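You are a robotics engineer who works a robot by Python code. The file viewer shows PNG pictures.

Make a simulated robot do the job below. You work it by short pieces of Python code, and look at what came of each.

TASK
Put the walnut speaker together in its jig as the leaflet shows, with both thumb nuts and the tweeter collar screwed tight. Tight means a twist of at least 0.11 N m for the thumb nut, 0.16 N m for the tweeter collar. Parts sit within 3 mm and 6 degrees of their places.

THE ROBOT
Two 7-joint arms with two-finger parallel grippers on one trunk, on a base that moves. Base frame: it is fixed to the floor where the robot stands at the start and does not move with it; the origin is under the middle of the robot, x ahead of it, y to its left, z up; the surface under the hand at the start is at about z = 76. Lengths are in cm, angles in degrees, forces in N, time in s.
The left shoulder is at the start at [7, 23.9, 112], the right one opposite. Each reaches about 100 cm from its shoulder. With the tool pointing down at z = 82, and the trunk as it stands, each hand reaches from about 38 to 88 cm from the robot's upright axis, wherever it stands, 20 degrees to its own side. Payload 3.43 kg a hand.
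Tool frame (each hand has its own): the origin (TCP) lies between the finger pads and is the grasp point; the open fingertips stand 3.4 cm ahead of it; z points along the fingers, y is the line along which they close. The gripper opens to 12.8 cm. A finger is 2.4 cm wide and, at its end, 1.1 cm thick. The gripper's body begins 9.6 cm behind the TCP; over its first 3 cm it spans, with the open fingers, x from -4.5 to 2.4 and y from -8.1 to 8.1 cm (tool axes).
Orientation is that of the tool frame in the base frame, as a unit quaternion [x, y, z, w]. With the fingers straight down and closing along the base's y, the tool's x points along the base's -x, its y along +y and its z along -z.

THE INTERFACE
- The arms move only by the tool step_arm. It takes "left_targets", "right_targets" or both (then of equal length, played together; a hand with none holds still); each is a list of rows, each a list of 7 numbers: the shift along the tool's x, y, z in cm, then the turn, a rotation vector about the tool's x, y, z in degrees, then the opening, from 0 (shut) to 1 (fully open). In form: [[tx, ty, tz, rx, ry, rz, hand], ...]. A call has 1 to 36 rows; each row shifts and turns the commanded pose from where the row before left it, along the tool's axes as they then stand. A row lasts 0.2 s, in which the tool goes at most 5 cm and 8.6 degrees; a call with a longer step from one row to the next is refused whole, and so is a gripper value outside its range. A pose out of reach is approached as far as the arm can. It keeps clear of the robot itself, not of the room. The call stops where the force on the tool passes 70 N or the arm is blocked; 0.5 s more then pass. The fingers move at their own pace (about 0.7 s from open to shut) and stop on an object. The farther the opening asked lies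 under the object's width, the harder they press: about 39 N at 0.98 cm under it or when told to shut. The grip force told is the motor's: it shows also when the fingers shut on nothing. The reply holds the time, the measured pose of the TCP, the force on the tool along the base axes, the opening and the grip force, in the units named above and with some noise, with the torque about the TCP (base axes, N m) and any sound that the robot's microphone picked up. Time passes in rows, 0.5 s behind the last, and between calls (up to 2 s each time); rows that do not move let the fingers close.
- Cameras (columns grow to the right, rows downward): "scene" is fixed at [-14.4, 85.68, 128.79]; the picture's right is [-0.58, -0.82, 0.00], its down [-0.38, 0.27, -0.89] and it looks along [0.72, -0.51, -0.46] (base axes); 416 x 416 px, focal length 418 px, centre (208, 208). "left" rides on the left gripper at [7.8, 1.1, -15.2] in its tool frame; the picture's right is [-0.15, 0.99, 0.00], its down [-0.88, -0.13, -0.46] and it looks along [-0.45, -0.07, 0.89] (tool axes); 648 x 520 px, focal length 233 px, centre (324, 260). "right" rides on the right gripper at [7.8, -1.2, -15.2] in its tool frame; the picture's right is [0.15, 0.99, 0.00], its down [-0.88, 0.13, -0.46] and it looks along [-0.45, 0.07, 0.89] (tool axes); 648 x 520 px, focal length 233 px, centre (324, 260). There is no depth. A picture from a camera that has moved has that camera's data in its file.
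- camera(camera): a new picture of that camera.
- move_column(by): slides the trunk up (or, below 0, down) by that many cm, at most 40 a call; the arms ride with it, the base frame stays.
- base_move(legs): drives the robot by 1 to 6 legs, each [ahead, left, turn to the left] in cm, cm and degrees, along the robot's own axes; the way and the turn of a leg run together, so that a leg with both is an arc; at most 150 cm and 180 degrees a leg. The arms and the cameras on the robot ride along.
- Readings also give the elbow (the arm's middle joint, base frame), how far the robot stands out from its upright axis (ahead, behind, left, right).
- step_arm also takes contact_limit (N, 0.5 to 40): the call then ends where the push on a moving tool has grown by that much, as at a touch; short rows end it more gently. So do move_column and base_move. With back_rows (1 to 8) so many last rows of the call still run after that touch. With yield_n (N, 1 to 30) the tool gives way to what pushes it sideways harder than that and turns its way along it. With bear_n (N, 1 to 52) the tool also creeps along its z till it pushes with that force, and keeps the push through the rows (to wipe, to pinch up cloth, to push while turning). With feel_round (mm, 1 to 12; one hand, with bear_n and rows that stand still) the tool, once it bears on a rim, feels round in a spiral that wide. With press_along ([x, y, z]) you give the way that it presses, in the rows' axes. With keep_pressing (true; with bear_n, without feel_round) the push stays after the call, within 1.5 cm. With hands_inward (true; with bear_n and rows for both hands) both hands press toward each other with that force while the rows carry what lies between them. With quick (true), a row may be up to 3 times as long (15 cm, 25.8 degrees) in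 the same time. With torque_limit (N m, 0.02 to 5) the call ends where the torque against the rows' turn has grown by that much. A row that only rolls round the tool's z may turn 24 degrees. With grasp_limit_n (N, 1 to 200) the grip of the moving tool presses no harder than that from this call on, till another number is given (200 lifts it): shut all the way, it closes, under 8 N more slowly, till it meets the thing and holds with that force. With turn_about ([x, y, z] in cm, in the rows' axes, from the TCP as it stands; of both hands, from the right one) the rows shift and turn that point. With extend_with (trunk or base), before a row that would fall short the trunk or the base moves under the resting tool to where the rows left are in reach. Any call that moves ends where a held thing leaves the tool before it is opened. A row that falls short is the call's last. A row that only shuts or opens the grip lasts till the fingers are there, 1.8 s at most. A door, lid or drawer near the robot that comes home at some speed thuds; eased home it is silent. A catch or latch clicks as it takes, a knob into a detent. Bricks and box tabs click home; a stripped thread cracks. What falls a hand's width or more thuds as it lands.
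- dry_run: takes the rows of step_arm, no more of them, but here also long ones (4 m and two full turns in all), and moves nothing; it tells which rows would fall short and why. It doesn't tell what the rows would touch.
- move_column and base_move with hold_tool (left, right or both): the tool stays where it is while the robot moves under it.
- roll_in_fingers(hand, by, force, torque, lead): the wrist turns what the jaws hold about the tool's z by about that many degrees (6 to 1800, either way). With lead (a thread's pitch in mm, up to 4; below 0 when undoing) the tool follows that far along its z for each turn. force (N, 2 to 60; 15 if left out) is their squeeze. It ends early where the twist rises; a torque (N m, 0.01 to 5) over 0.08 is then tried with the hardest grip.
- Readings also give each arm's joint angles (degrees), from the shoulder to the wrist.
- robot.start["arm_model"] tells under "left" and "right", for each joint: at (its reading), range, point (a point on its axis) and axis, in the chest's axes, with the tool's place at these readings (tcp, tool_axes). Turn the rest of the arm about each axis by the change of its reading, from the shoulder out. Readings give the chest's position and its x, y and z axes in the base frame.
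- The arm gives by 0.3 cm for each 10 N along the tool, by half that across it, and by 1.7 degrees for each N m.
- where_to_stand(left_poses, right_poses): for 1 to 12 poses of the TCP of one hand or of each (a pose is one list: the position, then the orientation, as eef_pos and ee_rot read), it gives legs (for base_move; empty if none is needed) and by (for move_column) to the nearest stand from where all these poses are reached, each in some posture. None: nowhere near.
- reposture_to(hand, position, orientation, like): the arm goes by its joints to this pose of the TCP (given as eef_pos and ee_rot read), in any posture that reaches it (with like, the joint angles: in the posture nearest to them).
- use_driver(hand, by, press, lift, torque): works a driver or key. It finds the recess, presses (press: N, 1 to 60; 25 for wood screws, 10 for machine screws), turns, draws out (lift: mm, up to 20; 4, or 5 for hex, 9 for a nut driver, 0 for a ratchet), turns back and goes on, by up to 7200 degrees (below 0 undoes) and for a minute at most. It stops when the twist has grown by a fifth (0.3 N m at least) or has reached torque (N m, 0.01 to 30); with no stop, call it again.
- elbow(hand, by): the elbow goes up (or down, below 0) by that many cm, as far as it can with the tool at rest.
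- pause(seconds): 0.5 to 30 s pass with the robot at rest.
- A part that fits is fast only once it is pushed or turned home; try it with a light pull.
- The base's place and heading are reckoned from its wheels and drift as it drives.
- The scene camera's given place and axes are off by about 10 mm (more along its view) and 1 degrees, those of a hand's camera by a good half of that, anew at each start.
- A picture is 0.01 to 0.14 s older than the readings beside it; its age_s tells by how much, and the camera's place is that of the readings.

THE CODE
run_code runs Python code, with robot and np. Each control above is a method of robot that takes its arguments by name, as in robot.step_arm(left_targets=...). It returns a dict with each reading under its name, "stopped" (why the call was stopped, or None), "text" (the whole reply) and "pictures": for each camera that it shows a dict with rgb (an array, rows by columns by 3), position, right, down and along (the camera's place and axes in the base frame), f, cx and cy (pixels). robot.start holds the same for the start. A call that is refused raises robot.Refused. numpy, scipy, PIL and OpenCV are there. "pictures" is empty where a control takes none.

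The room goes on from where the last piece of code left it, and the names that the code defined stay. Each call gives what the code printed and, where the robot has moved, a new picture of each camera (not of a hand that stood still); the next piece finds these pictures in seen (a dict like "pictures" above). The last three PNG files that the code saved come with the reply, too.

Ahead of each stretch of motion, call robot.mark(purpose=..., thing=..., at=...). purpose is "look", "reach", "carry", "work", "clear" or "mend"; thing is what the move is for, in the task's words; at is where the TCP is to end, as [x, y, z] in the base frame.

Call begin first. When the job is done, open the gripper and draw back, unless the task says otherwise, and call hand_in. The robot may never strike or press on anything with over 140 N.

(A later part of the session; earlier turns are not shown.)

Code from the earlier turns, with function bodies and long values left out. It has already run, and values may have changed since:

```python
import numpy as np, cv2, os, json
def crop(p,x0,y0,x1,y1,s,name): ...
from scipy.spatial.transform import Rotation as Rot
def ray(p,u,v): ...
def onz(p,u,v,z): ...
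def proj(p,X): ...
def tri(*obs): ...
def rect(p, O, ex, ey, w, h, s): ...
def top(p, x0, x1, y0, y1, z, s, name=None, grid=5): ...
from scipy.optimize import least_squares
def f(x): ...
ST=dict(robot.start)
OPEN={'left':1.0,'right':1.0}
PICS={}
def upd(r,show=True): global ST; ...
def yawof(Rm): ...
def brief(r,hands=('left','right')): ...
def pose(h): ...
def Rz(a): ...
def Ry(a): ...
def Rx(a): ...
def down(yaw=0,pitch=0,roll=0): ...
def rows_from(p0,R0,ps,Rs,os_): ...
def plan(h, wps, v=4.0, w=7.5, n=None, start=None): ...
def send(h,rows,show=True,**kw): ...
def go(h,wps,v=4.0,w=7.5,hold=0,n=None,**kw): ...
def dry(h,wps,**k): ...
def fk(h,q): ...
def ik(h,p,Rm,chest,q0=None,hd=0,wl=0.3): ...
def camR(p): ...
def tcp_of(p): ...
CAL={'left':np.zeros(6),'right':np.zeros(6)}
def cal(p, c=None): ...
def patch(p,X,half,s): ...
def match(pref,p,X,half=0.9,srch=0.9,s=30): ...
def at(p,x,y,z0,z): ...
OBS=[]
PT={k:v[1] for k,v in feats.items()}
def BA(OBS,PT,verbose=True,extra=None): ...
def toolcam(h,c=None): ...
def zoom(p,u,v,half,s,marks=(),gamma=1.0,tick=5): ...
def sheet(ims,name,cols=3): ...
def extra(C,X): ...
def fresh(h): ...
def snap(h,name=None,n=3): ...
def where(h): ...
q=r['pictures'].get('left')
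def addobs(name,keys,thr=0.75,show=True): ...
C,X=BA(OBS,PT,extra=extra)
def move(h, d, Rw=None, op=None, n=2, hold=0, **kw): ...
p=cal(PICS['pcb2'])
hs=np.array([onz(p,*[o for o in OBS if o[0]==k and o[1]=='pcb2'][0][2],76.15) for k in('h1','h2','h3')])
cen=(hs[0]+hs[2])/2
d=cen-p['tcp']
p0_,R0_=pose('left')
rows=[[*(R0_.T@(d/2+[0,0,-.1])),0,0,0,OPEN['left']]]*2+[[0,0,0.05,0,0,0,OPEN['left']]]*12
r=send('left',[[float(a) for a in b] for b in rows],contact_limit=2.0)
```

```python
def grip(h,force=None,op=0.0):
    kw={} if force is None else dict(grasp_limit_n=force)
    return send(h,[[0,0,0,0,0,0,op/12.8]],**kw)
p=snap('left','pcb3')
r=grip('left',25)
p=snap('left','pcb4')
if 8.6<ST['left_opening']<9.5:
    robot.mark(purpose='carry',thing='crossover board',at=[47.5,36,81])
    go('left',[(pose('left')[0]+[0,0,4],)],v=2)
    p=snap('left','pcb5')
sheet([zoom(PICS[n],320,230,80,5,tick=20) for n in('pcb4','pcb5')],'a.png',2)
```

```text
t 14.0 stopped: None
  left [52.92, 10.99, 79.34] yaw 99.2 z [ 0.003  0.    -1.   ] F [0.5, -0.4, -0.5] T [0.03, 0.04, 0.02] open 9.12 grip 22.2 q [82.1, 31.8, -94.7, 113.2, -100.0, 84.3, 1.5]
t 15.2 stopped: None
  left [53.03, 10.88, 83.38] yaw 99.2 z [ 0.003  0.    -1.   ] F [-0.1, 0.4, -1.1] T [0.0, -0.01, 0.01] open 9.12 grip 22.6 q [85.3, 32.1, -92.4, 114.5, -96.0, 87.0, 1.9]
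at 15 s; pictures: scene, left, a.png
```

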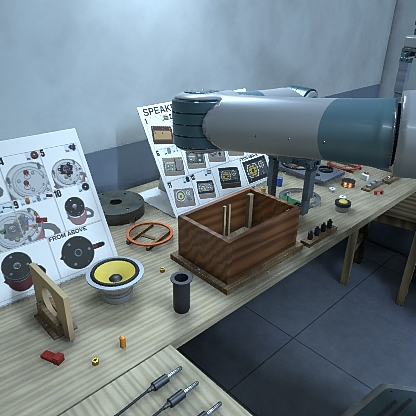

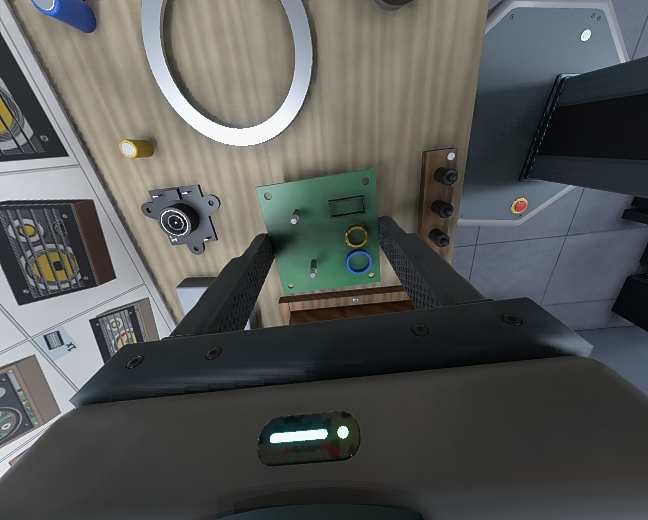

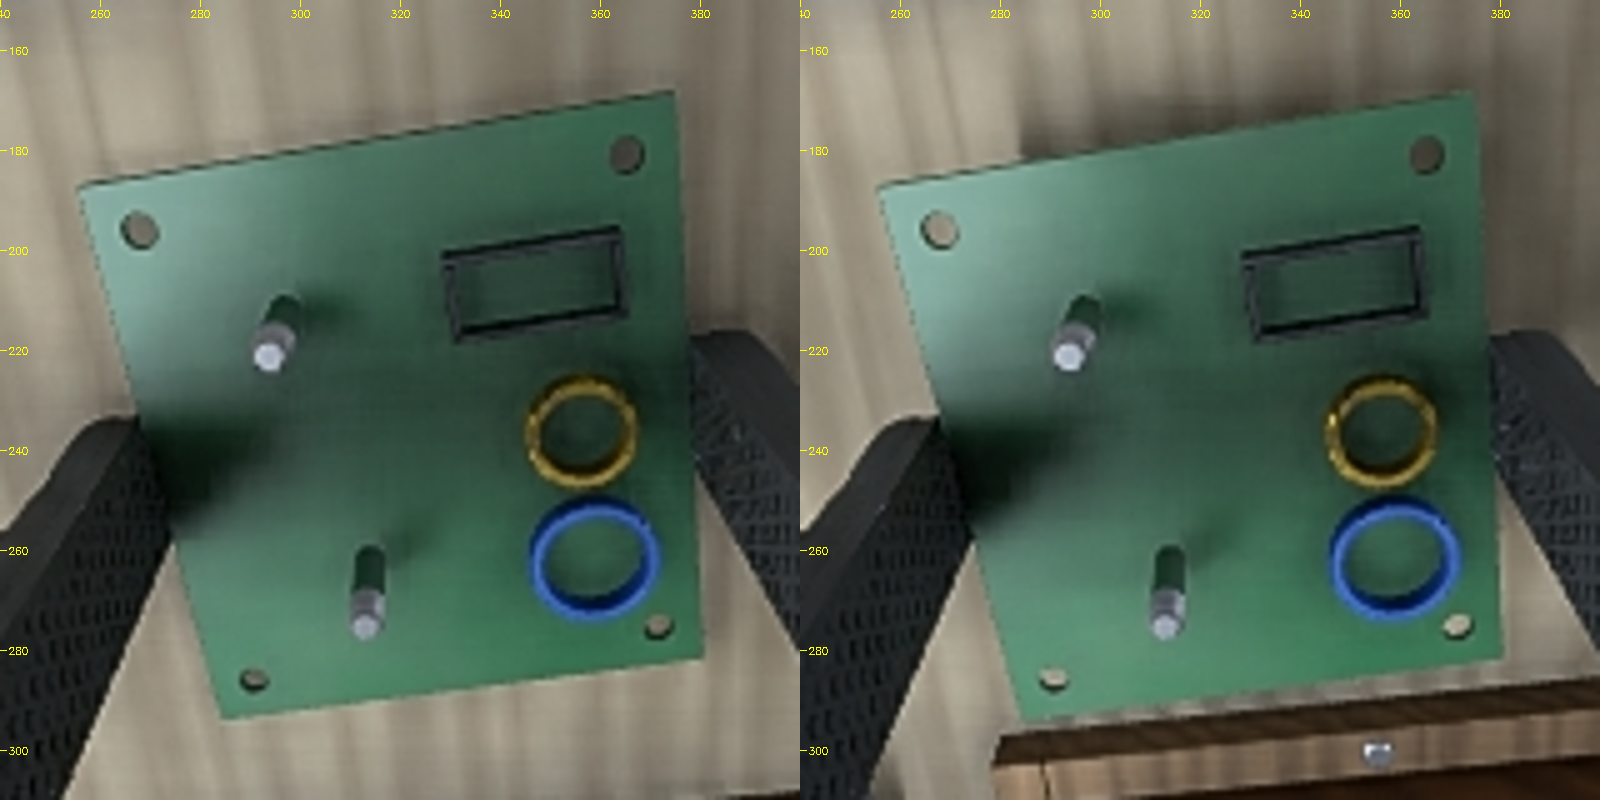

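```python
go('left',[((52.8,11.5,90.5),),((51.5,17,94.5),down(98.7)),((47.6,32,95),down(97.8)),((47.0,35.85,93.5),down(97.7))])
p=snap('left','pcb6')
crop(p,160,20,500,320,4,'a.png')
ims=[zoom(p,*proj(p,X_),12,20,[proj(p,X_)]) for X_ in([43.8,31.2,77.8],[51.3,32.2,77.8])]
sheet(ims,'b.png',2)
```

```text
t 18.3 stopped: None
  left [47.1, 35.71, 93.39] yaw 97.9 z [-0.004 -0.005 -1.   ] F [0.9, 0.0, -0.9] T [0.01, 0.0, 0.01] open 9.12 grip 22.4 q [93.1, 67.8, -85.6, 125.3, -84.7, 95.0, -24.4]
at 18 s; pictures: scene, left, a.png, b.png
```

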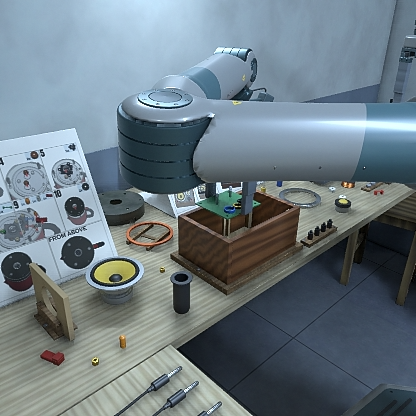

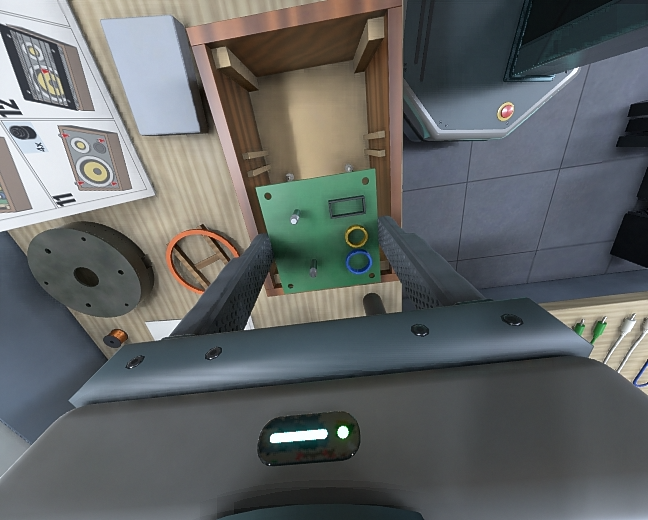

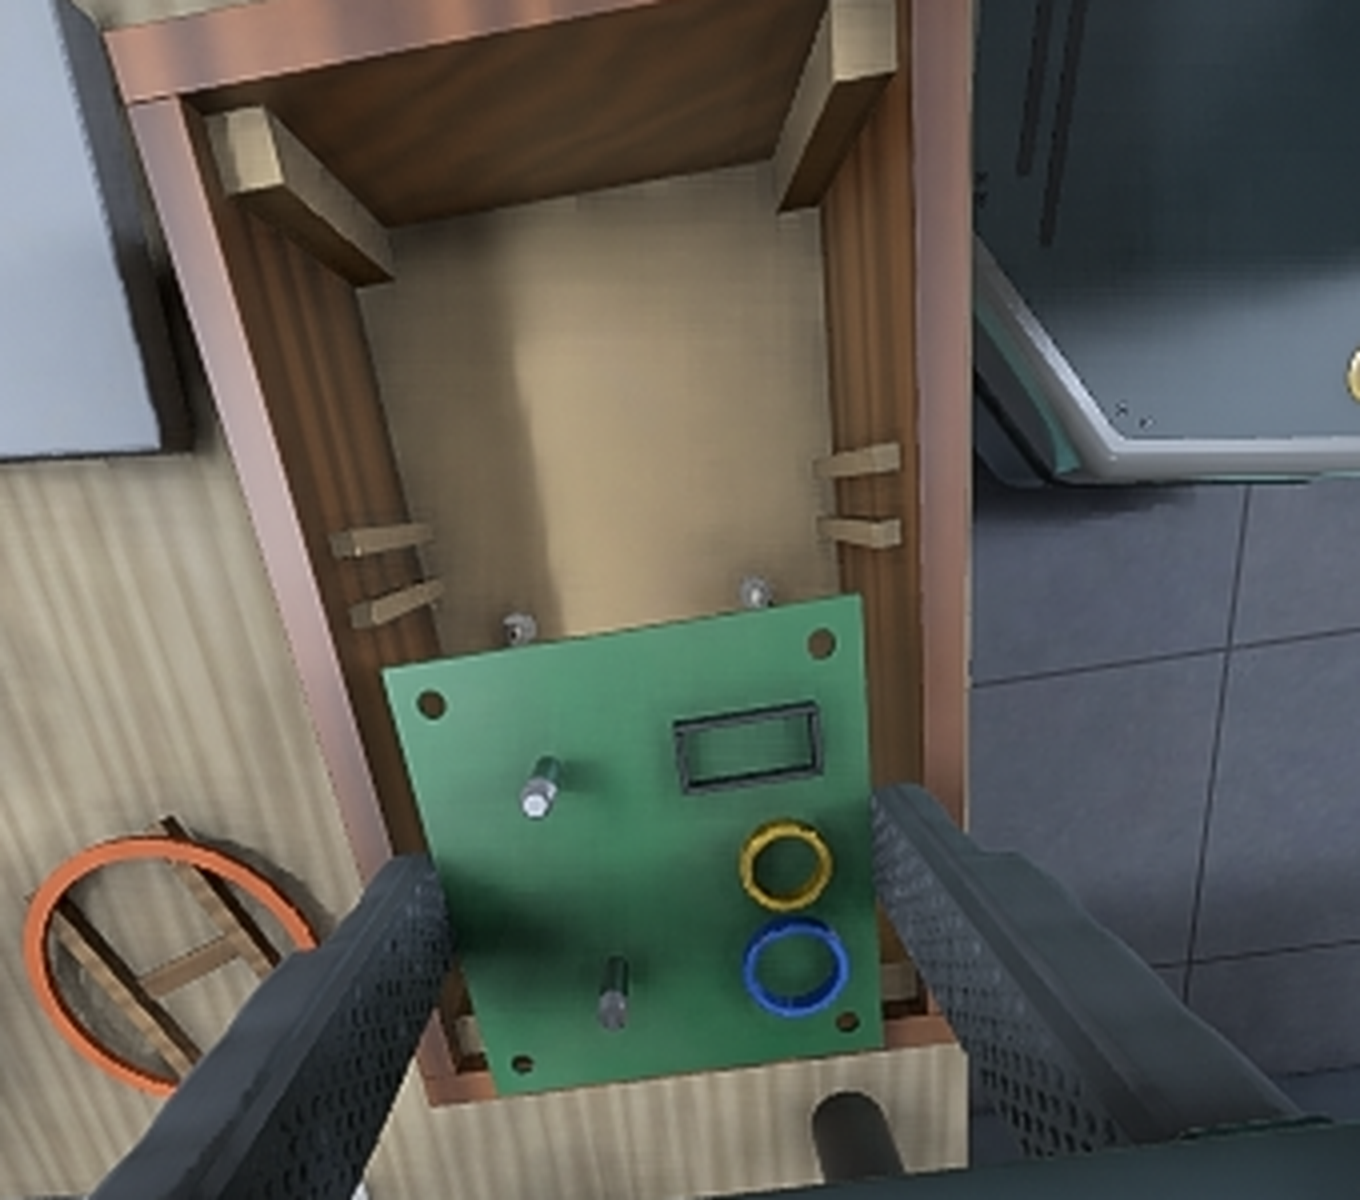

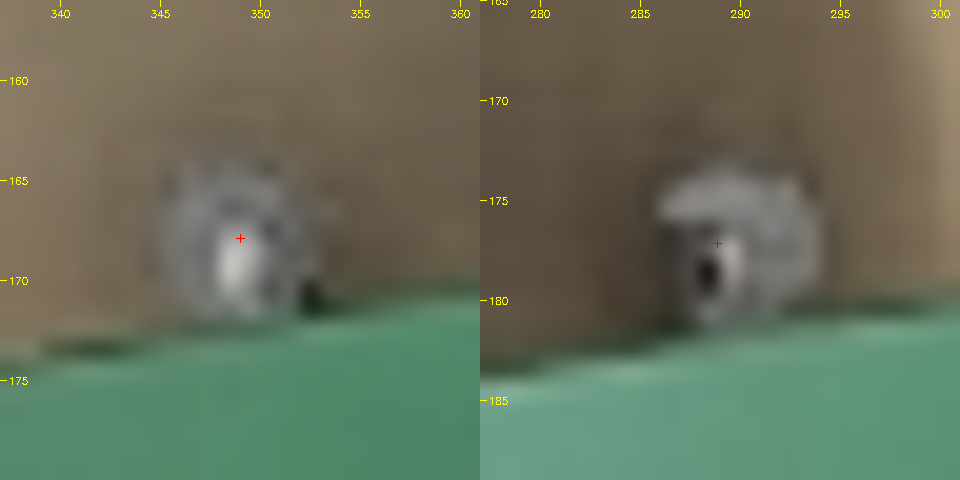

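```python
from scipy.ndimage import map_coordinates, gaussian_filter
def handmask(p,op):
    # True where the gripper hides the room
    h=p['hand'];tc=toolcam(h);m=np.zeros((520,648),np.uint8)
    for s in(-1,1):
        for z0,z1,t in((-1.3,3.5,1.2),(-9,-0.8,1.8)):
            pts=np.array([[x,s*y,z] for x in(-1.35,1.35) for y in(op/2-.15,op/2+t) for z in(z0,z1)])
            cv2.fillConvexPoly(m,cv2.convexHull(proj(tc,pts).round().astype(np.int32)),1)
    poly=[(60,520),(60,400),(118,338),(545,288),(600,345),(648,380),(648,520)] if h=='left' else [(0,520),(0,380),(48,355),(102,305),(520,352),(570,425),(648,500),(648,520)]
    cv2.fillPoly(m,[np.array(poly,np.int32)],1);m[420:]=1
    return m>0
def edge_search(p,Xs,Ts,rad,mask=None,minG=6):
    if '_g' not in p: p['_g']=gaussian_filter(p['rgb'].astype(np.float32),(0.5,0.5,0))
    uv=proj(p,Xs);t=proj(p,Xs+Ts*0.01)-uv;t/=np.linalg.norm(t,axis=1)[:,None]+1e-12;n=np.stack([-t[:,1],t[:,0]],1)
    ss=np.arange(-rad-1,rad+1.01,0.25);G=0
    V=0
    for a in(-1,0,1):
        q=uv[:,None]+ss[None,:,None]*n[:,None]+a*t[:,None]-0.5
        V=V+np.stack([map_coordinates(p['_g'][...,c],[q[...,1],q[...,0]],order=1,mode='nearest') for c in range(3)],-1)/3
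    G=np.linalg.norm(V[:,4:]-V[:,:-4],axis=-1);s2=ss[2:-2]
    W=G*np.exp(-.5*(s2/(rad*1.0))**2);i=np.clip(W[:,2:-2].argmax(1)+2,2,len(s2)-3);k=np.arange(len(i))
    ww=np.stack([G[k,i+j] for j in(-2,-1,0,1,2)],1);c=np.polyfit([-2,-1,0,1,2],ww.T,2);d=np.clip(-c[1]/(2*np.minimum(c[0],-1e-6)),-2,2)
    s=s2[i]+d*.25;ok=(G[k,i]>minG)&(uv[:,0]>3)&(uv[:,0]<645)&(uv[:,1]>3)&(uv[:,1]<517)&(np.abs(s)<rad)
    if mask is not None: ok&=~mask[np.clip(uv[:,1].astype(int),0,519),np.clip(uv[:,0].astype(int),0,647)]
    return uv+s[:,None]*n,n,ok
def fit(model,x0,views,sig,rads=(3,2,1.2,1.2),draw=None,minG=6,verbose=True):
    # model(x,i)->(points,tangents) for view i; views: list of (picture, mask)
    x=np.array(x0,float);x00=x.copy();sig=np.array(sig,float)
    for rad in rads:
        M=[edge_search(p,*model(x,i),rad,m,minG) for i,(p,m) in enumerate(views)]
        def f(y):
            r=[((proj(p,model(y,i)[0])-M[i][0])*M[i][1]).sum(1)[M[i][2]]/0.4 for i,(p,m) in enumerate(views)]
            return np.concatenate(r+[(y-x00)/sig])
        r=least_squares(f,x,loss='cauchy',x_scale=np.minimum(sig,1));x=r.x
    e=r.fun[:-len(x)]*.4
    if verbose: print('fit',x.round(3).tolist(),'n',len(e),'med|e| %.2f'%np.median(np.abs(e)))
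    if draw:
        ims=[]
        for i,(p,m) in enumerate(views):
            uv=proj(p,model(x,i)[0]);ok=M[i][2];c=(uv[ok].max(0)+uv[ok].min(0))/2;half=int(np.ptp(uv[ok],axis=0).max()/2+8);s=max(1,int(np.ceil(760/2/half)))
            im=zoom(p,*c,half,s,tick=20 if half>30 else 5,gamma=.8);x0_,y0_=int(round(c[0]-half)),int(round(c[1]-half))
            for a,o in zip(uv,ok): cv2.circle(im,(int((a[0]-x0_)*s),int((a[1]-y0_)*s)),1,(255,0,0) if o else (0,0,255),-1)
            ims.append(cv2.resize(im,(760,760),interpolation=cv2.INTER_AREA))
        sheet(ims,draw,min(2,len(ims)))
    return x
def seg(a,b,n=20,m=0.06):
    a,b=np.array(a,float),np.array(b,float);t=np.linspace(m,1-m,n)[:,None];return a+(b-a)*t,np.repeat([(b-a)/np.linalg.norm(b-a)],n,0)
def box(a,b,z,n=20,c=(0,0),m=0.06):
    P=[(c[0]+a,c[1]+b,z),(c[0]-a,c[1]+b,z),(c[0]-a,c[1]-b,z),(c[0]+a,c[1]-b,z)];return cat(*[seg(P[i],P[(i+1)%4],n,m) for i in range(4)])
def circ(c,r,n=40,a0=0,a1=360):
    t=np.radians(np.linspace(a0,a1,n,endpoint=False));return np.array(c)+r*np.stack([np.cos(t),np.sin(t),0*t],1),np.stack([-np.sin(t),np.cos(t),0*t],1)
def cat(*s): return np.vstack([a for a,b in s]),np.vstack([b for a,b in s])
def put(s,x,y,yaw,z=0): Rm=Rz(yaw);return s[0]@Rm.T+[x,y,z],s[1]@Rm.T
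def cabmodel(x,i):
    cx,cy,yaw,a,b,t,z=x;return put(cat(box(a,b,z,30),box(a-t,b-t,z,30)),cx,cy,yaw)
p6=cal(PICS['pcb6']);sl,p0c,sr=cal(PICS['start_left']),cal(PICS['pcb0']),cal(PICS['start_right'])
m6=handmask(p6,9.1);cv2.fillPoly(m6.view(np.uint8),[np.array([(252,184),(378,165),(385,285),(282,297)])],1)
xc=fit(cabmodel,[47.6,31.6,7.7,7.55,11.55,0.9,86.7],[(p6,m6),(sl,handmask(sl,12.8)),(p0c,handmask(p0c,11.2)),(sr,handmask(sr,12.8))],[1,1,2,.5,.5,.3,1],draw='a.png')
top(p6,38,58,18,46,xc[6],45,'b.png',grid=1)
for uv in((349.1,168.4),(289.6,177.8)): print(onz(p6,*uv,77.6))
print(tri((p6,349.1,168.4),(sl,386,43.3),(p0c,467.2,214)),tri((p6,289.6,177.8),(sl,393,98.6)))
```

```text
fit [47.532, 31.65, 7.624, 7.509, 11.511, 0.983, 86.837] n 538 med|e| 0.22
[43.76323899 31.27712512 77.6       ]
[51.24089344 32.29996521 77.6       ]
(array([43.74, 31.3 , 77.47]), [array([0. , 0.1]), array([-0.1, -0.1]), array([-0.1,  0.1])]) (array([51.31, 32.37, 77.22]), [array([-0.1,  0.2]), array([-0.1, -0.1])])
at 18 s; pictures: a.png, b.png
```

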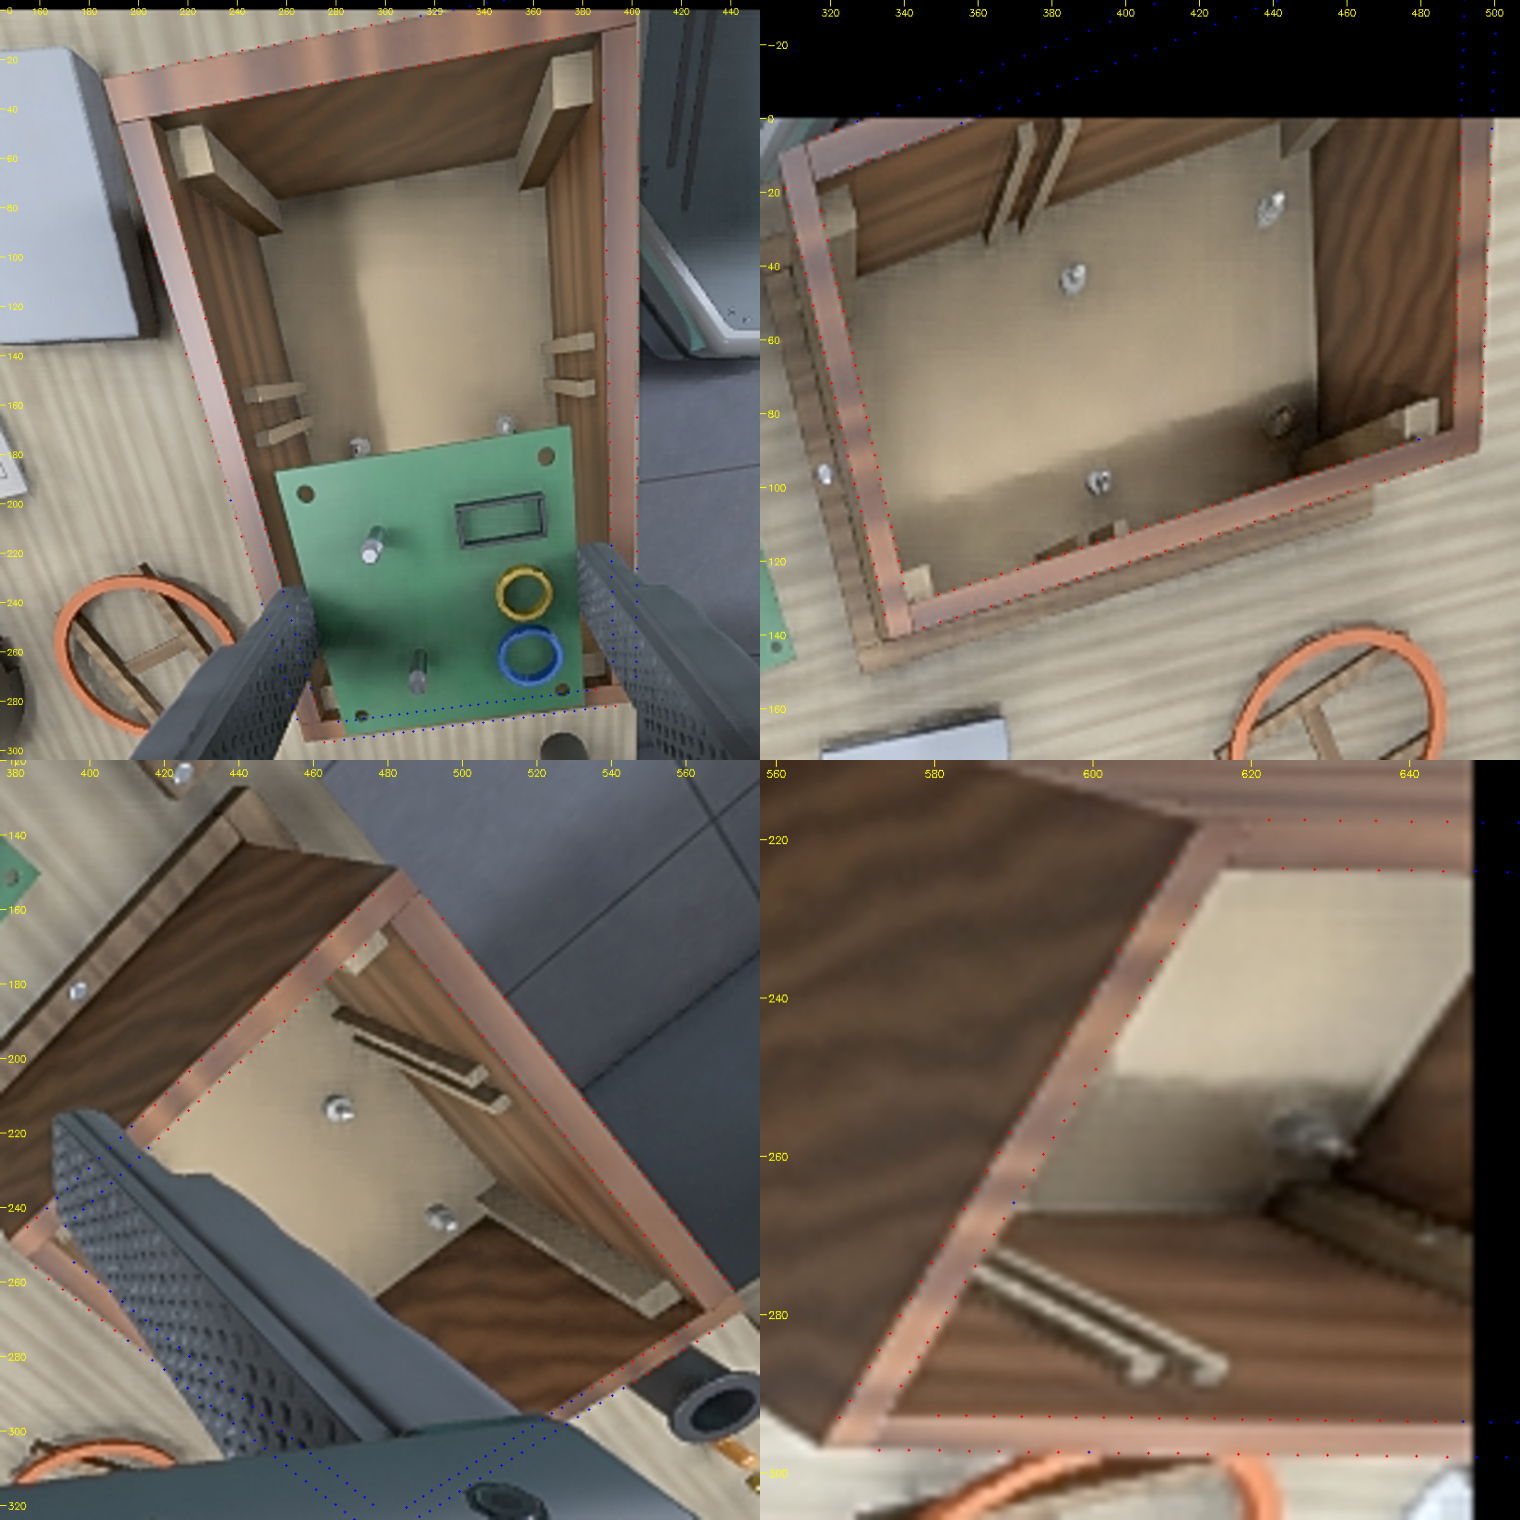

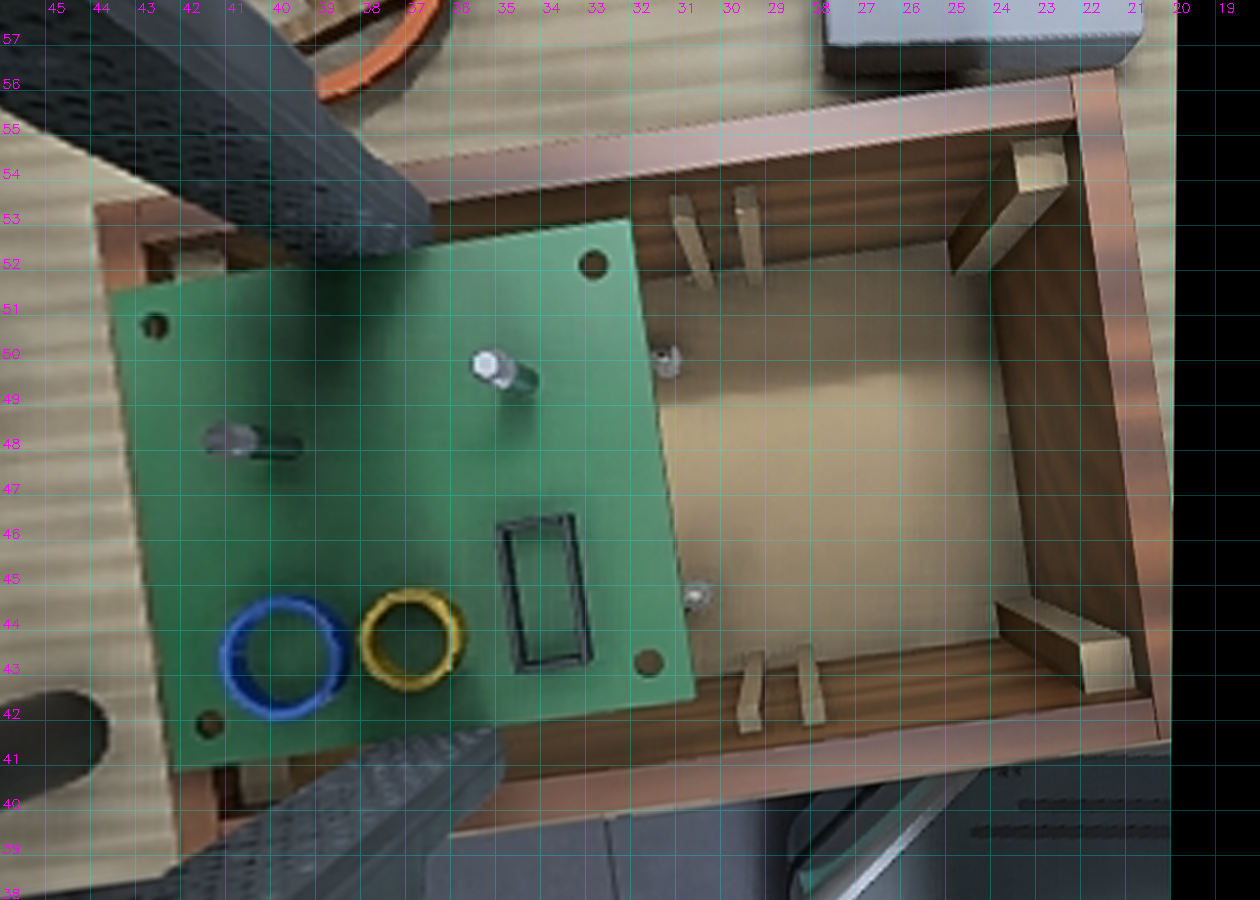

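```python
CAB=dict(x=xc[0],y=xc[1],yaw=xc[2],z=xc[6])
def cab(a,b,z=0): return Rz(CAB['yaw'])@np.array([a,b,0.])+[CAB['x'],CAB['y'],z]
def uncab(X): return Rz(-CAB['yaw'])@(np.array(X)-[CAB['x'],CAB['y'],0])
print(uncab([43.75,31.29,77.4]),uncab([51.28,32.33,77.4]))
def toolpic(p):
    t=toolcam(p['hand']);t['rgb']=p['rgb'];return t
tp=toolpic(PICS['pcb6'])
def pcbm(x,i):
    cx,cy,yaw,a,b,r,ha,hb=x
    return put(cat(box(a,b,3.2,20),*[circ((s*ha,t*hb,3.2),r,12) for s in(1,-1) for t in(1,-1)]),cx,cy,yaw)
xp=fit(pcbm,[0,0,0,5,4.58,.26,4.18,3.78],[(tp,handmask(tp,9.4))],[.5,.5,2,.2,.2,.1,.2,.2],rads=(2.5,1.5,1.2),draw='a.png')
HOLES=np.array([Rz(xp[2])@[s*xp[6],t*xp[7],3.2]+[xp[0],xp[1],0] for s in(1,-1) for t in(1,-1)])
print(HOLES.round(2));print((HOLES@p6['R'].T+p6['tcp']).round(2),p6['tcp'],p6['R'][:,2])
Rt=down(CAB['yaw']+90+xp[2]);mid_=(HOLES[0]+HOLES[1])/2
tgt=np.array([47.515,31.81,79.6])-Rt@mid_;print(tgt,yawof(Rt))
print((HOLES@Rt.T+tgt).round(2))
fresh('left')
go('left',[((tgt[0],tgt[1],90.8),Rt),(tgt,Rt)],v=2.5,contact_limit=8)
p=snap('left','pcb7');print(p['tcp'])
crop(p,160,20,500,320,4,'b.png')
```

```text
[-3.79626359  0.14505745 77.4       ] [ 3.80514982  0.17690302 77.4       ]
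fit [-0.021, 0.026, -0.162, 5.045, 4.594, 0.265, 4.206, 3.807] n 116 med|e| 0.18
[[ 4.2   3.82  3.2 ]
 [ 4.17 -3.79  3.2 ]
 [-4.22  3.85  3.2 ]
 [-4.24 -3.77  3.2 ]]
[[43.82 31.16 90.08]
 [51.36 32.21 90.07]
 [42.66 39.49 90.05]
 [50.2  40.54 90.04]] [47.0436043  35.84810467 93.26072065] [-7.38163953e-04 -4.41854601e-03 -9.99989966e-01]
[46.98580664 35.96203856 82.8       ] 97.46186764495194
[[43.74 31.3  79.6 ]
 [51.29 32.32 79.6 ]
 [42.63 39.64 79.6 ]
 [50.17 40.65 79.6 ]]
t 23.1 stopped: None
  left [47.07, 35.77, 82.95] yaw 97.9 z [-0.001 -0.004 -1.   ] F [-0.1, -0.3, -0.3] T [-0.02, 0.0, -0.04] open 9.12 grip 22.4 q [86.9, 67.9, -94.5, 125.4, -95.2, 84.4, -24.4]
[46.96045386 35.91384097 82.77821002]
at 23 s; pictures: scene, left, a.png, b.png
```

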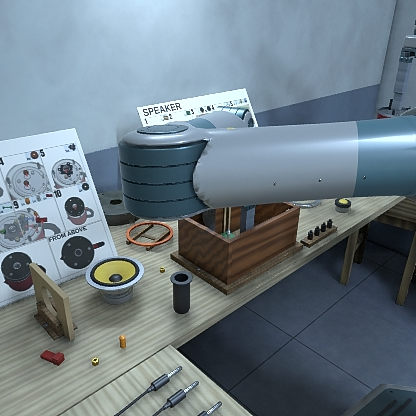

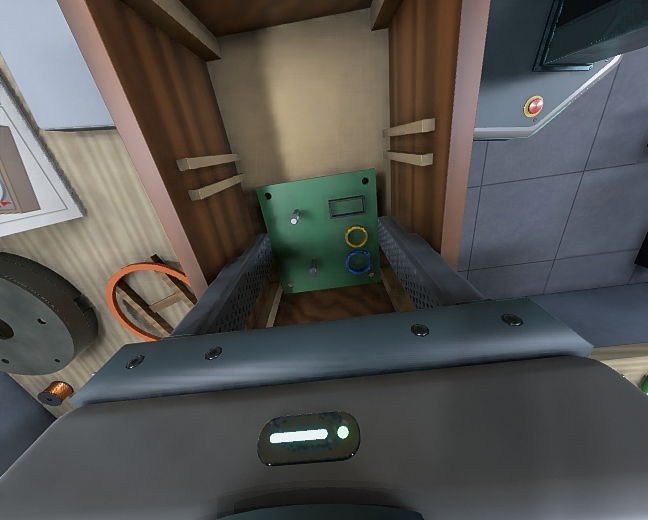

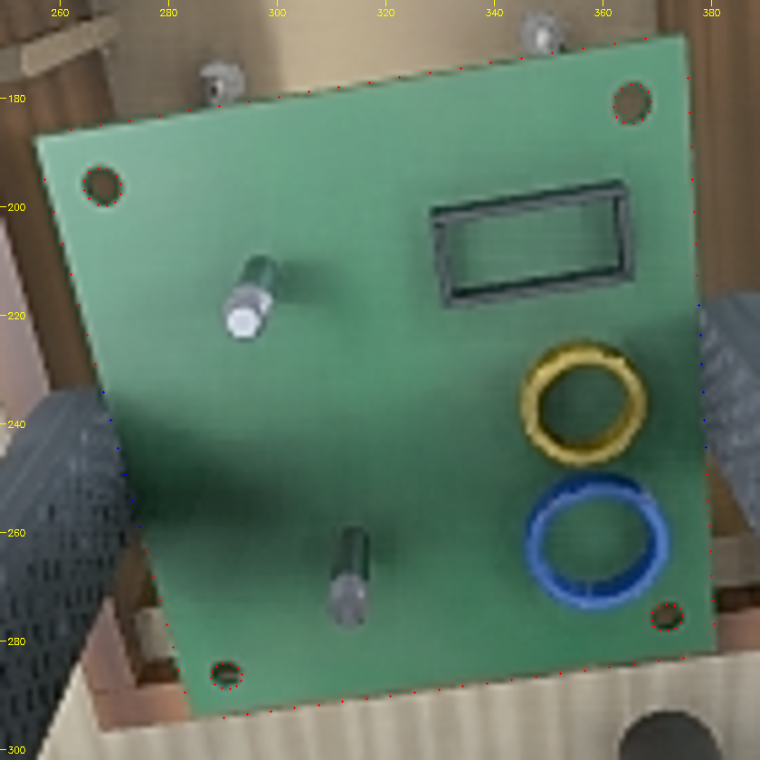

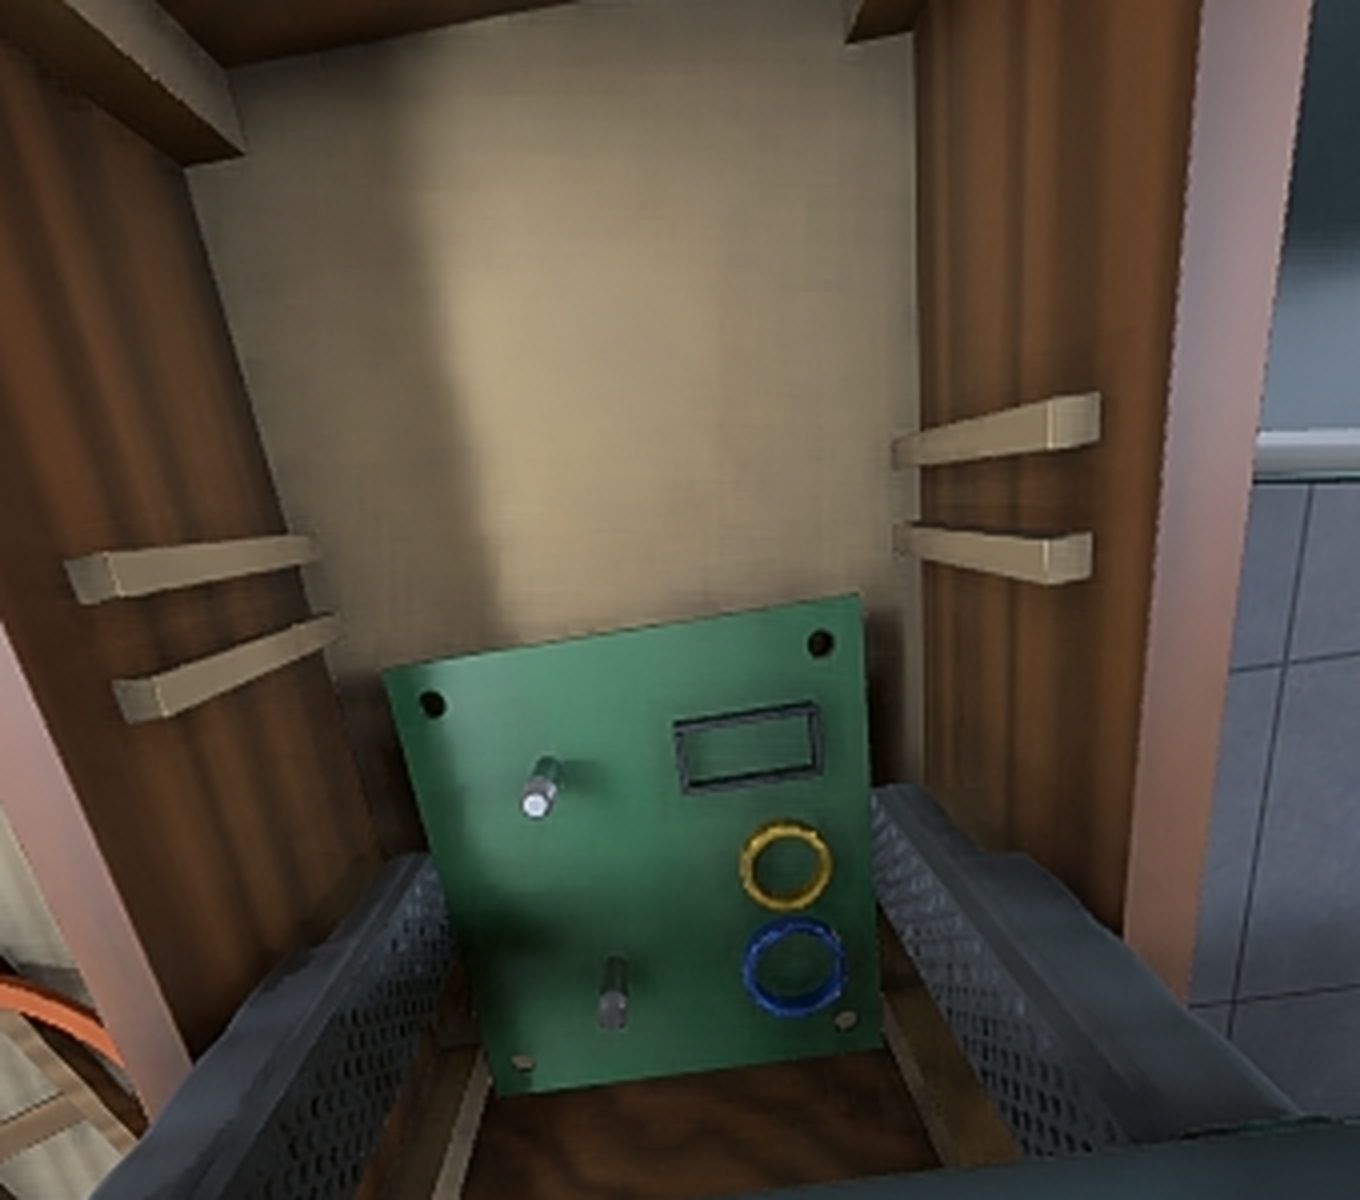

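```python
p7=cal(PICS['pcb7']);p6=cal(PICS['pcb6'])
def px4(x,y): return 160+x/4,20+y/4
for a,b in(((873,446),(1048,398)),((874,471),(1055,448)),((873,520),(1045,538)),((874,546),(1050,584)),((352,532),(106,553)),((356,556),(120,595)),((372,603),(154,678)),((376,625),(168,717))):
    X_,e=tri((p6,*px4(*a)),(p7,*px4(*b)));print(uncab(X_).round(2),e)
for a,b in(((394,281),(245,154)),((777,212),(845,43)),((356,288),(184,167)),((820,208),(913,33))):
    X_,e=tri((p6,*px4(*a)),(p7,*px4(*b)));print(uncab(X_).round(2),e)
print([uncab(onz(p6,*px4(*a),85.6)).round(2) for a in((286,183),(834,82))])
```

```text
[-6.05 -3.26 84.5 ] [array([0. , 0.2]), array([-0. , -0.4])]
[-5.91 -2.72 85.18] [array([0. , 0.6]), array([ 0.1, -1.1])]
[-5.82 -1.73 85.21] [array([-0.1,  0.7]), array([ 0.3, -1.2])]
[-5.71 -1.23 85.73] [array([-0.1,  0.6]), array([ 0.3, -1. ])]
[ 5.88 -3.22 85.37] [array([0. , 0.2]), array([-0.1, -0.4])]
[ 5.97 -2.73 85.25] [array([0.1, 0.2]), array([-0.1, -0.4])]
[ 5.82 -1.7  85.45] [array([0.1, 0.2]), array([-0.2, -0.4])]
[ 5.89 -1.19 85.35] [array([0.2, 0.4]), array([-0.4, -0.7])]
[ 5.4  -9.38 76.76] [array([-0.1,  0.2]), array([ 0.1, -0.3])]
[-5.45 -9.55 76.1 ] [array([-0.1, -0.1]), array([0.1, 0.1])]
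[ 6.48 -9.32 76.94] [array([-0.1,  0.4]), array([ 0.2, -0.6])]
[-6.58 -9.42 76.39] [array([-0.2, -0.1]), array([0.3, 0.2])]
[array([ 5.32, -9.4 , 85.6 ]), array([-5.33, -9.39, 85.6 ])]
at 23 s; pictures: none, as the robot has not moved
```

```python
def cabinner(g,parts=('rim','rail','floor','post')):
    s0,sw,rw,ra,rz,fz,pw,pz=g;S_=[]
    if 'rim' in parts: S_+=[box(7.5,11.5,86.8,24),box(6.5,10.5,86.8,24)]
    for s in(-1,1):
        if 'rail' in parts:
            for b in(s0-sw/2-rw,s0-sw/2,s0+sw/2,s0+sw/2+rw): S_.append(seg((s*ra,b,fz+1),(s*ra,b,rz),10))
        if 'floor' in parts: S_.append(seg((s*6.5,-9,fz),(s*6.5,-3.6,fz),12))
        if 'post' in parts:
            S_.append(seg((s*(6.5-pw),-10.5+pw,fz),(s*(6.5-pw),-10.5+pw,pz),10))
            S_.append(seg((s*(6.5-pw),-10.5+pw,fz),(s*6.5,-10.5+pw,fz),4,.2))
            S_.append(seg((s*(6.5-pw),-10.5+pw,pz),(s*6.5,-10.5+pw,pz),4,.2));S_.append(seg((s*(6.5-pw),-10.5+pw,pz),(s*(6.5-pw),-10.5,pz),4,.2))
    if 'floor' in parts: S_.append(seg((-5,-10.5,fz),(5,-10.5,fz),16))
    return cat(*S_)
G0=[-2.22,1.0,.5,5.9,85.3,76.8,1.15,85.6]
def mod2(x,i): q=x[8+4*i:12+4*i];return put(cabinner(x[:8]),*q)
def pcbmask(p):
    m=handmask(p,9.1);cv2.fillPoly(m.view(np.uint8),[np.array([(252,184),(378,165),(385,285),(282,297)])],1);return m
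c0=[CAB['x'],CAB['y'],CAB['yaw'],0]
x=fit(mod2,G0+c0+c0,[(p6,pcbmask(p6)),(p7,pcbmask(p7))],[.2,.2,.1,.2,.5,.5,.2,.5]+[.5,.5,1,.3]*2,draw='a.png',minG=4)
G=x[:8];v6=x[8:12];v7=x[12:16]
pins=np.array([onz(p6,*uv,77.4) for uv in((349.1,168.4),(289.6,177.8))])
pc=(pins-[v6[0],v6[1],0])@Rz(v6[2]);print('pins in cab',pc.round(2))
hw=HOLES@p7['R'].T+p7['tcp'];hc=(hw-[v7[0],v7[1],v7[3]])@Rz(v7[2]);print('holes in cab',hc.round(2))
```

```text
fit [-2.203, 1.026, 0.52, 5.895, 85.301, 76.845, 1.173, 85.697, 47.544, 31.619, 7.605, 0.007, 47.599, 31.686, 7.598, 0.008] n 468 med|e| 0.16
pins in cab [[-3.81  0.18 77.4 ]
 [ 3.78  0.21 77.4 ]]
holes in cab [[-3.880e+00  5.000e-02  7.960e+01]
 [ 3.730e+00  1.000e-01  7.959e+01]
 [-3.940e+00  8.460e+00  7.955e+01]
 [ 3.670e+00  8.510e+00  7.954e+01]]
at 23 s; pictures: a.png
```

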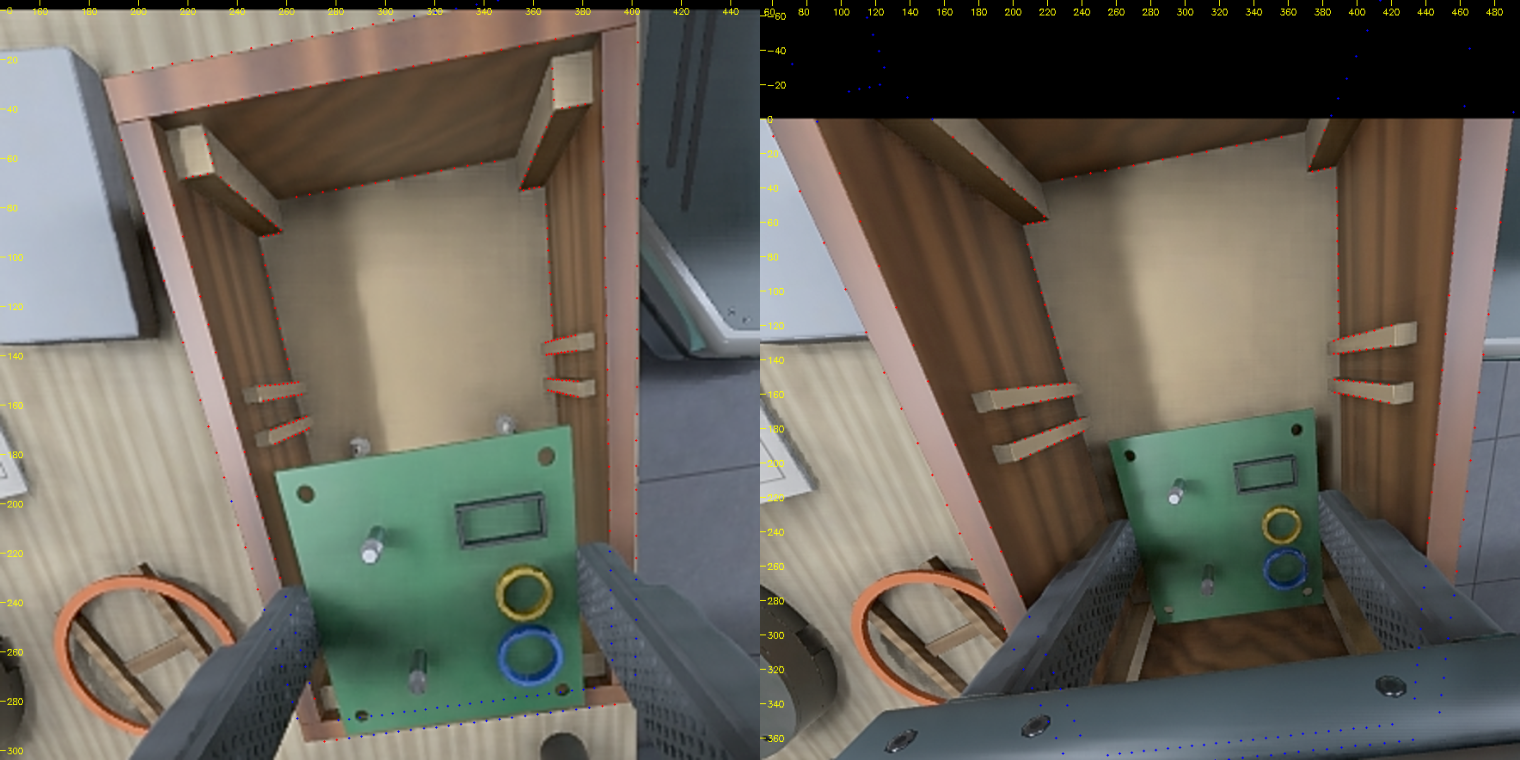

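```python
def descend(h,dz,step,limit,d=(0,0),Rw=None,pre=0.0,**kw):
    # first the sideways correction (with pre cm down), then slow rows down till a touch
    p0,R0=pose(h);Rw=np.eye(3) if Rw is None else Rw;rv=Rot.from_matrix(Rw).as_rotvec()
    ps=[];Rs=[];k=max(2,int(np.ceil(pre/0.5))) if (pre or np.any(d) or np.any(rv)) else 0
    for i in range(k):
        a=min(1,(i+1)/min(k,2));ps.append(p0+[d[0]*a,d[1]*a,-pre*(i+1)/k]);Rs.append(Rot.from_rotvec(rv*a).as_matrix()@R0)
    n=int(np.ceil((dz-pre)/step-1e-6))
    for i in range(n): ps.append(p0+[d[0],d[1],-pre-(dz-pre)*(i+1)/n]);Rs.append(Rw@R0)
    r=send(h,rows_from(p0,R0,ps,Rs,[OPEN[h]]*len(ps)),contact_limit=limit,**kw)
    ex_=[l for l in r['text'].split('\n') if 'sound' in l or 'click' in l or 'heard' in l]
    if ex_: print(ex_)
    return r
d=Rz(CAB['yaw'])@[0.105,0.12,0]
r=descend('left',2.4,0.08,6,d=d[:2],Rw=Rz(-0.4),pre=0.9)
p=snap('left','pcb8');print(p['tcp']);print(r['text'][-300:])
sheet([zoom(p,*uv,10,20,gamma=.6) for uv in((267.9,195.8),(365.3,180.8),(290.9,285.6),(371.5,275.0))],'a.png',4)
```

```text
t 27.6 stopped: stopped in row 20 (left hand): the force on the tool changed by as much as was asked; the commanded pose now lies on the row's line, as far along as the tool got
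  left [47.04, 35.9, 80.97] yaw 97.4 z [ 0.001  0.002 -1.   ] F [1.7, -0.4, 0.4] T [-0.11, 0.08, 0.03] open 9.12 grip 22.1 q [84.8, 67.7, -95.1, 124.9, -97.6, 82.9, -24.9]
['heard: snap']
[46.95431739 36.04518771 80.85011552]
9.8, 62.4]
chest position: [0.52, -0.02, 111.29]
chest axes: [[1.0, 0.0, -0.0037], [0.0, 1.0, -0.0004], [0.0037, 0.0004, 1.0]]
heard: snap
stopped in row 20 (left hand): the force on the tool changed by as much as was asked; the commanded pose now lies on the row's line, as far along as the tool got
at 28 s; pictures: scene, left, a.png
```

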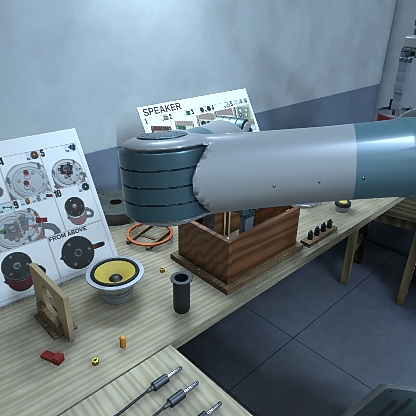

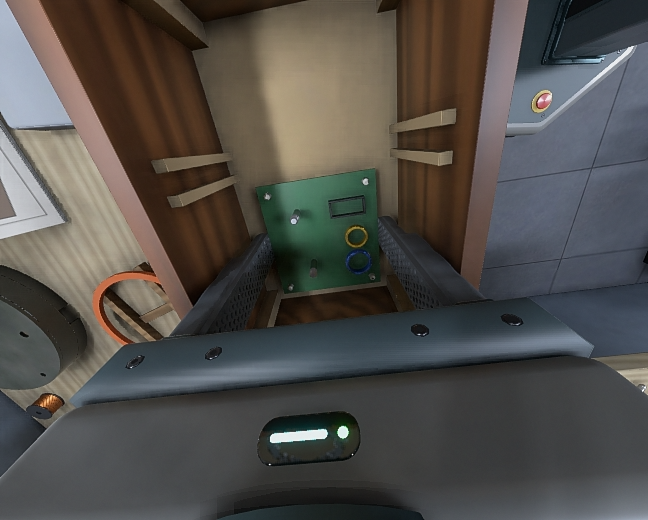

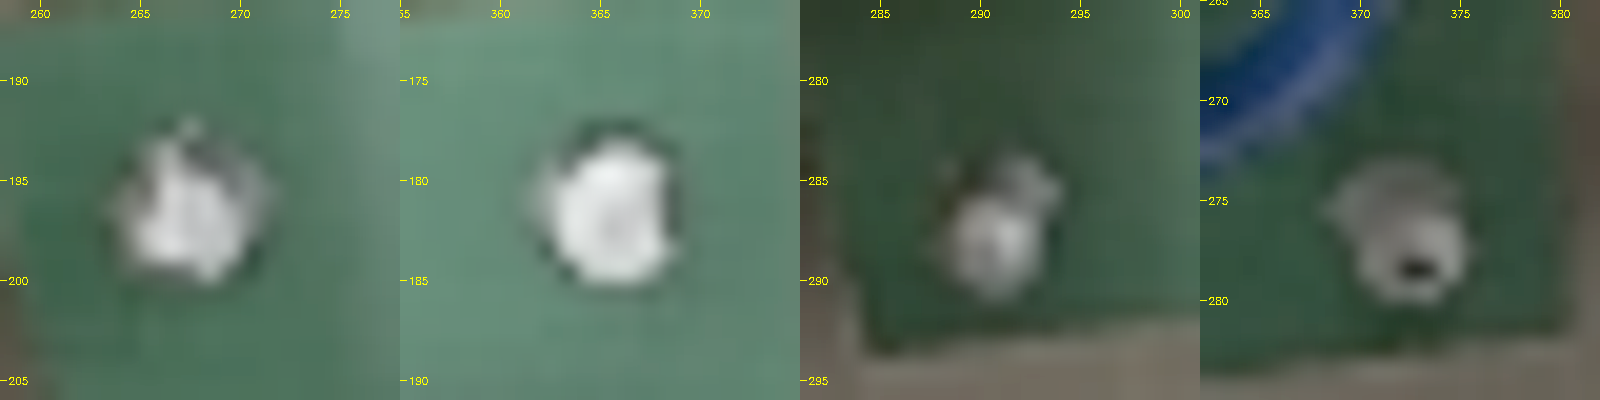

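```python
robot.mark(purpose='clear',thing='crossover board',at=[47,36,97])
send('left',[[0,0,0,0,0,0,9.7/12.8]],show=False)
a,b=fresh('left');print(ST['left_opening'])
go('left',[(a+[0,0,10.5],),(a+[1,0,16],down(90))],v=3.5)
p=snap('left','pcb9')
crop(p,0,0,648,460,2.4,'a.png')
crop(PICS['start_left'],430,60,648,340,5,'b.png')
```

```text
9.64
t 29.9 stopped: None
  left [48.2, 35.75, 97.07] yaw 89.7 z [-0.003  0.003 -1.   ] F [-0.1, 0.6, -0.1] T [0.02, -0.01, -0.01] open 9.72 grip 0.0 q [98.6, 66.1, -85.0, 122.3, -80.2, 98.9, -33.3]
at 30 s; pictures: scene, left, a.png, b.png
```

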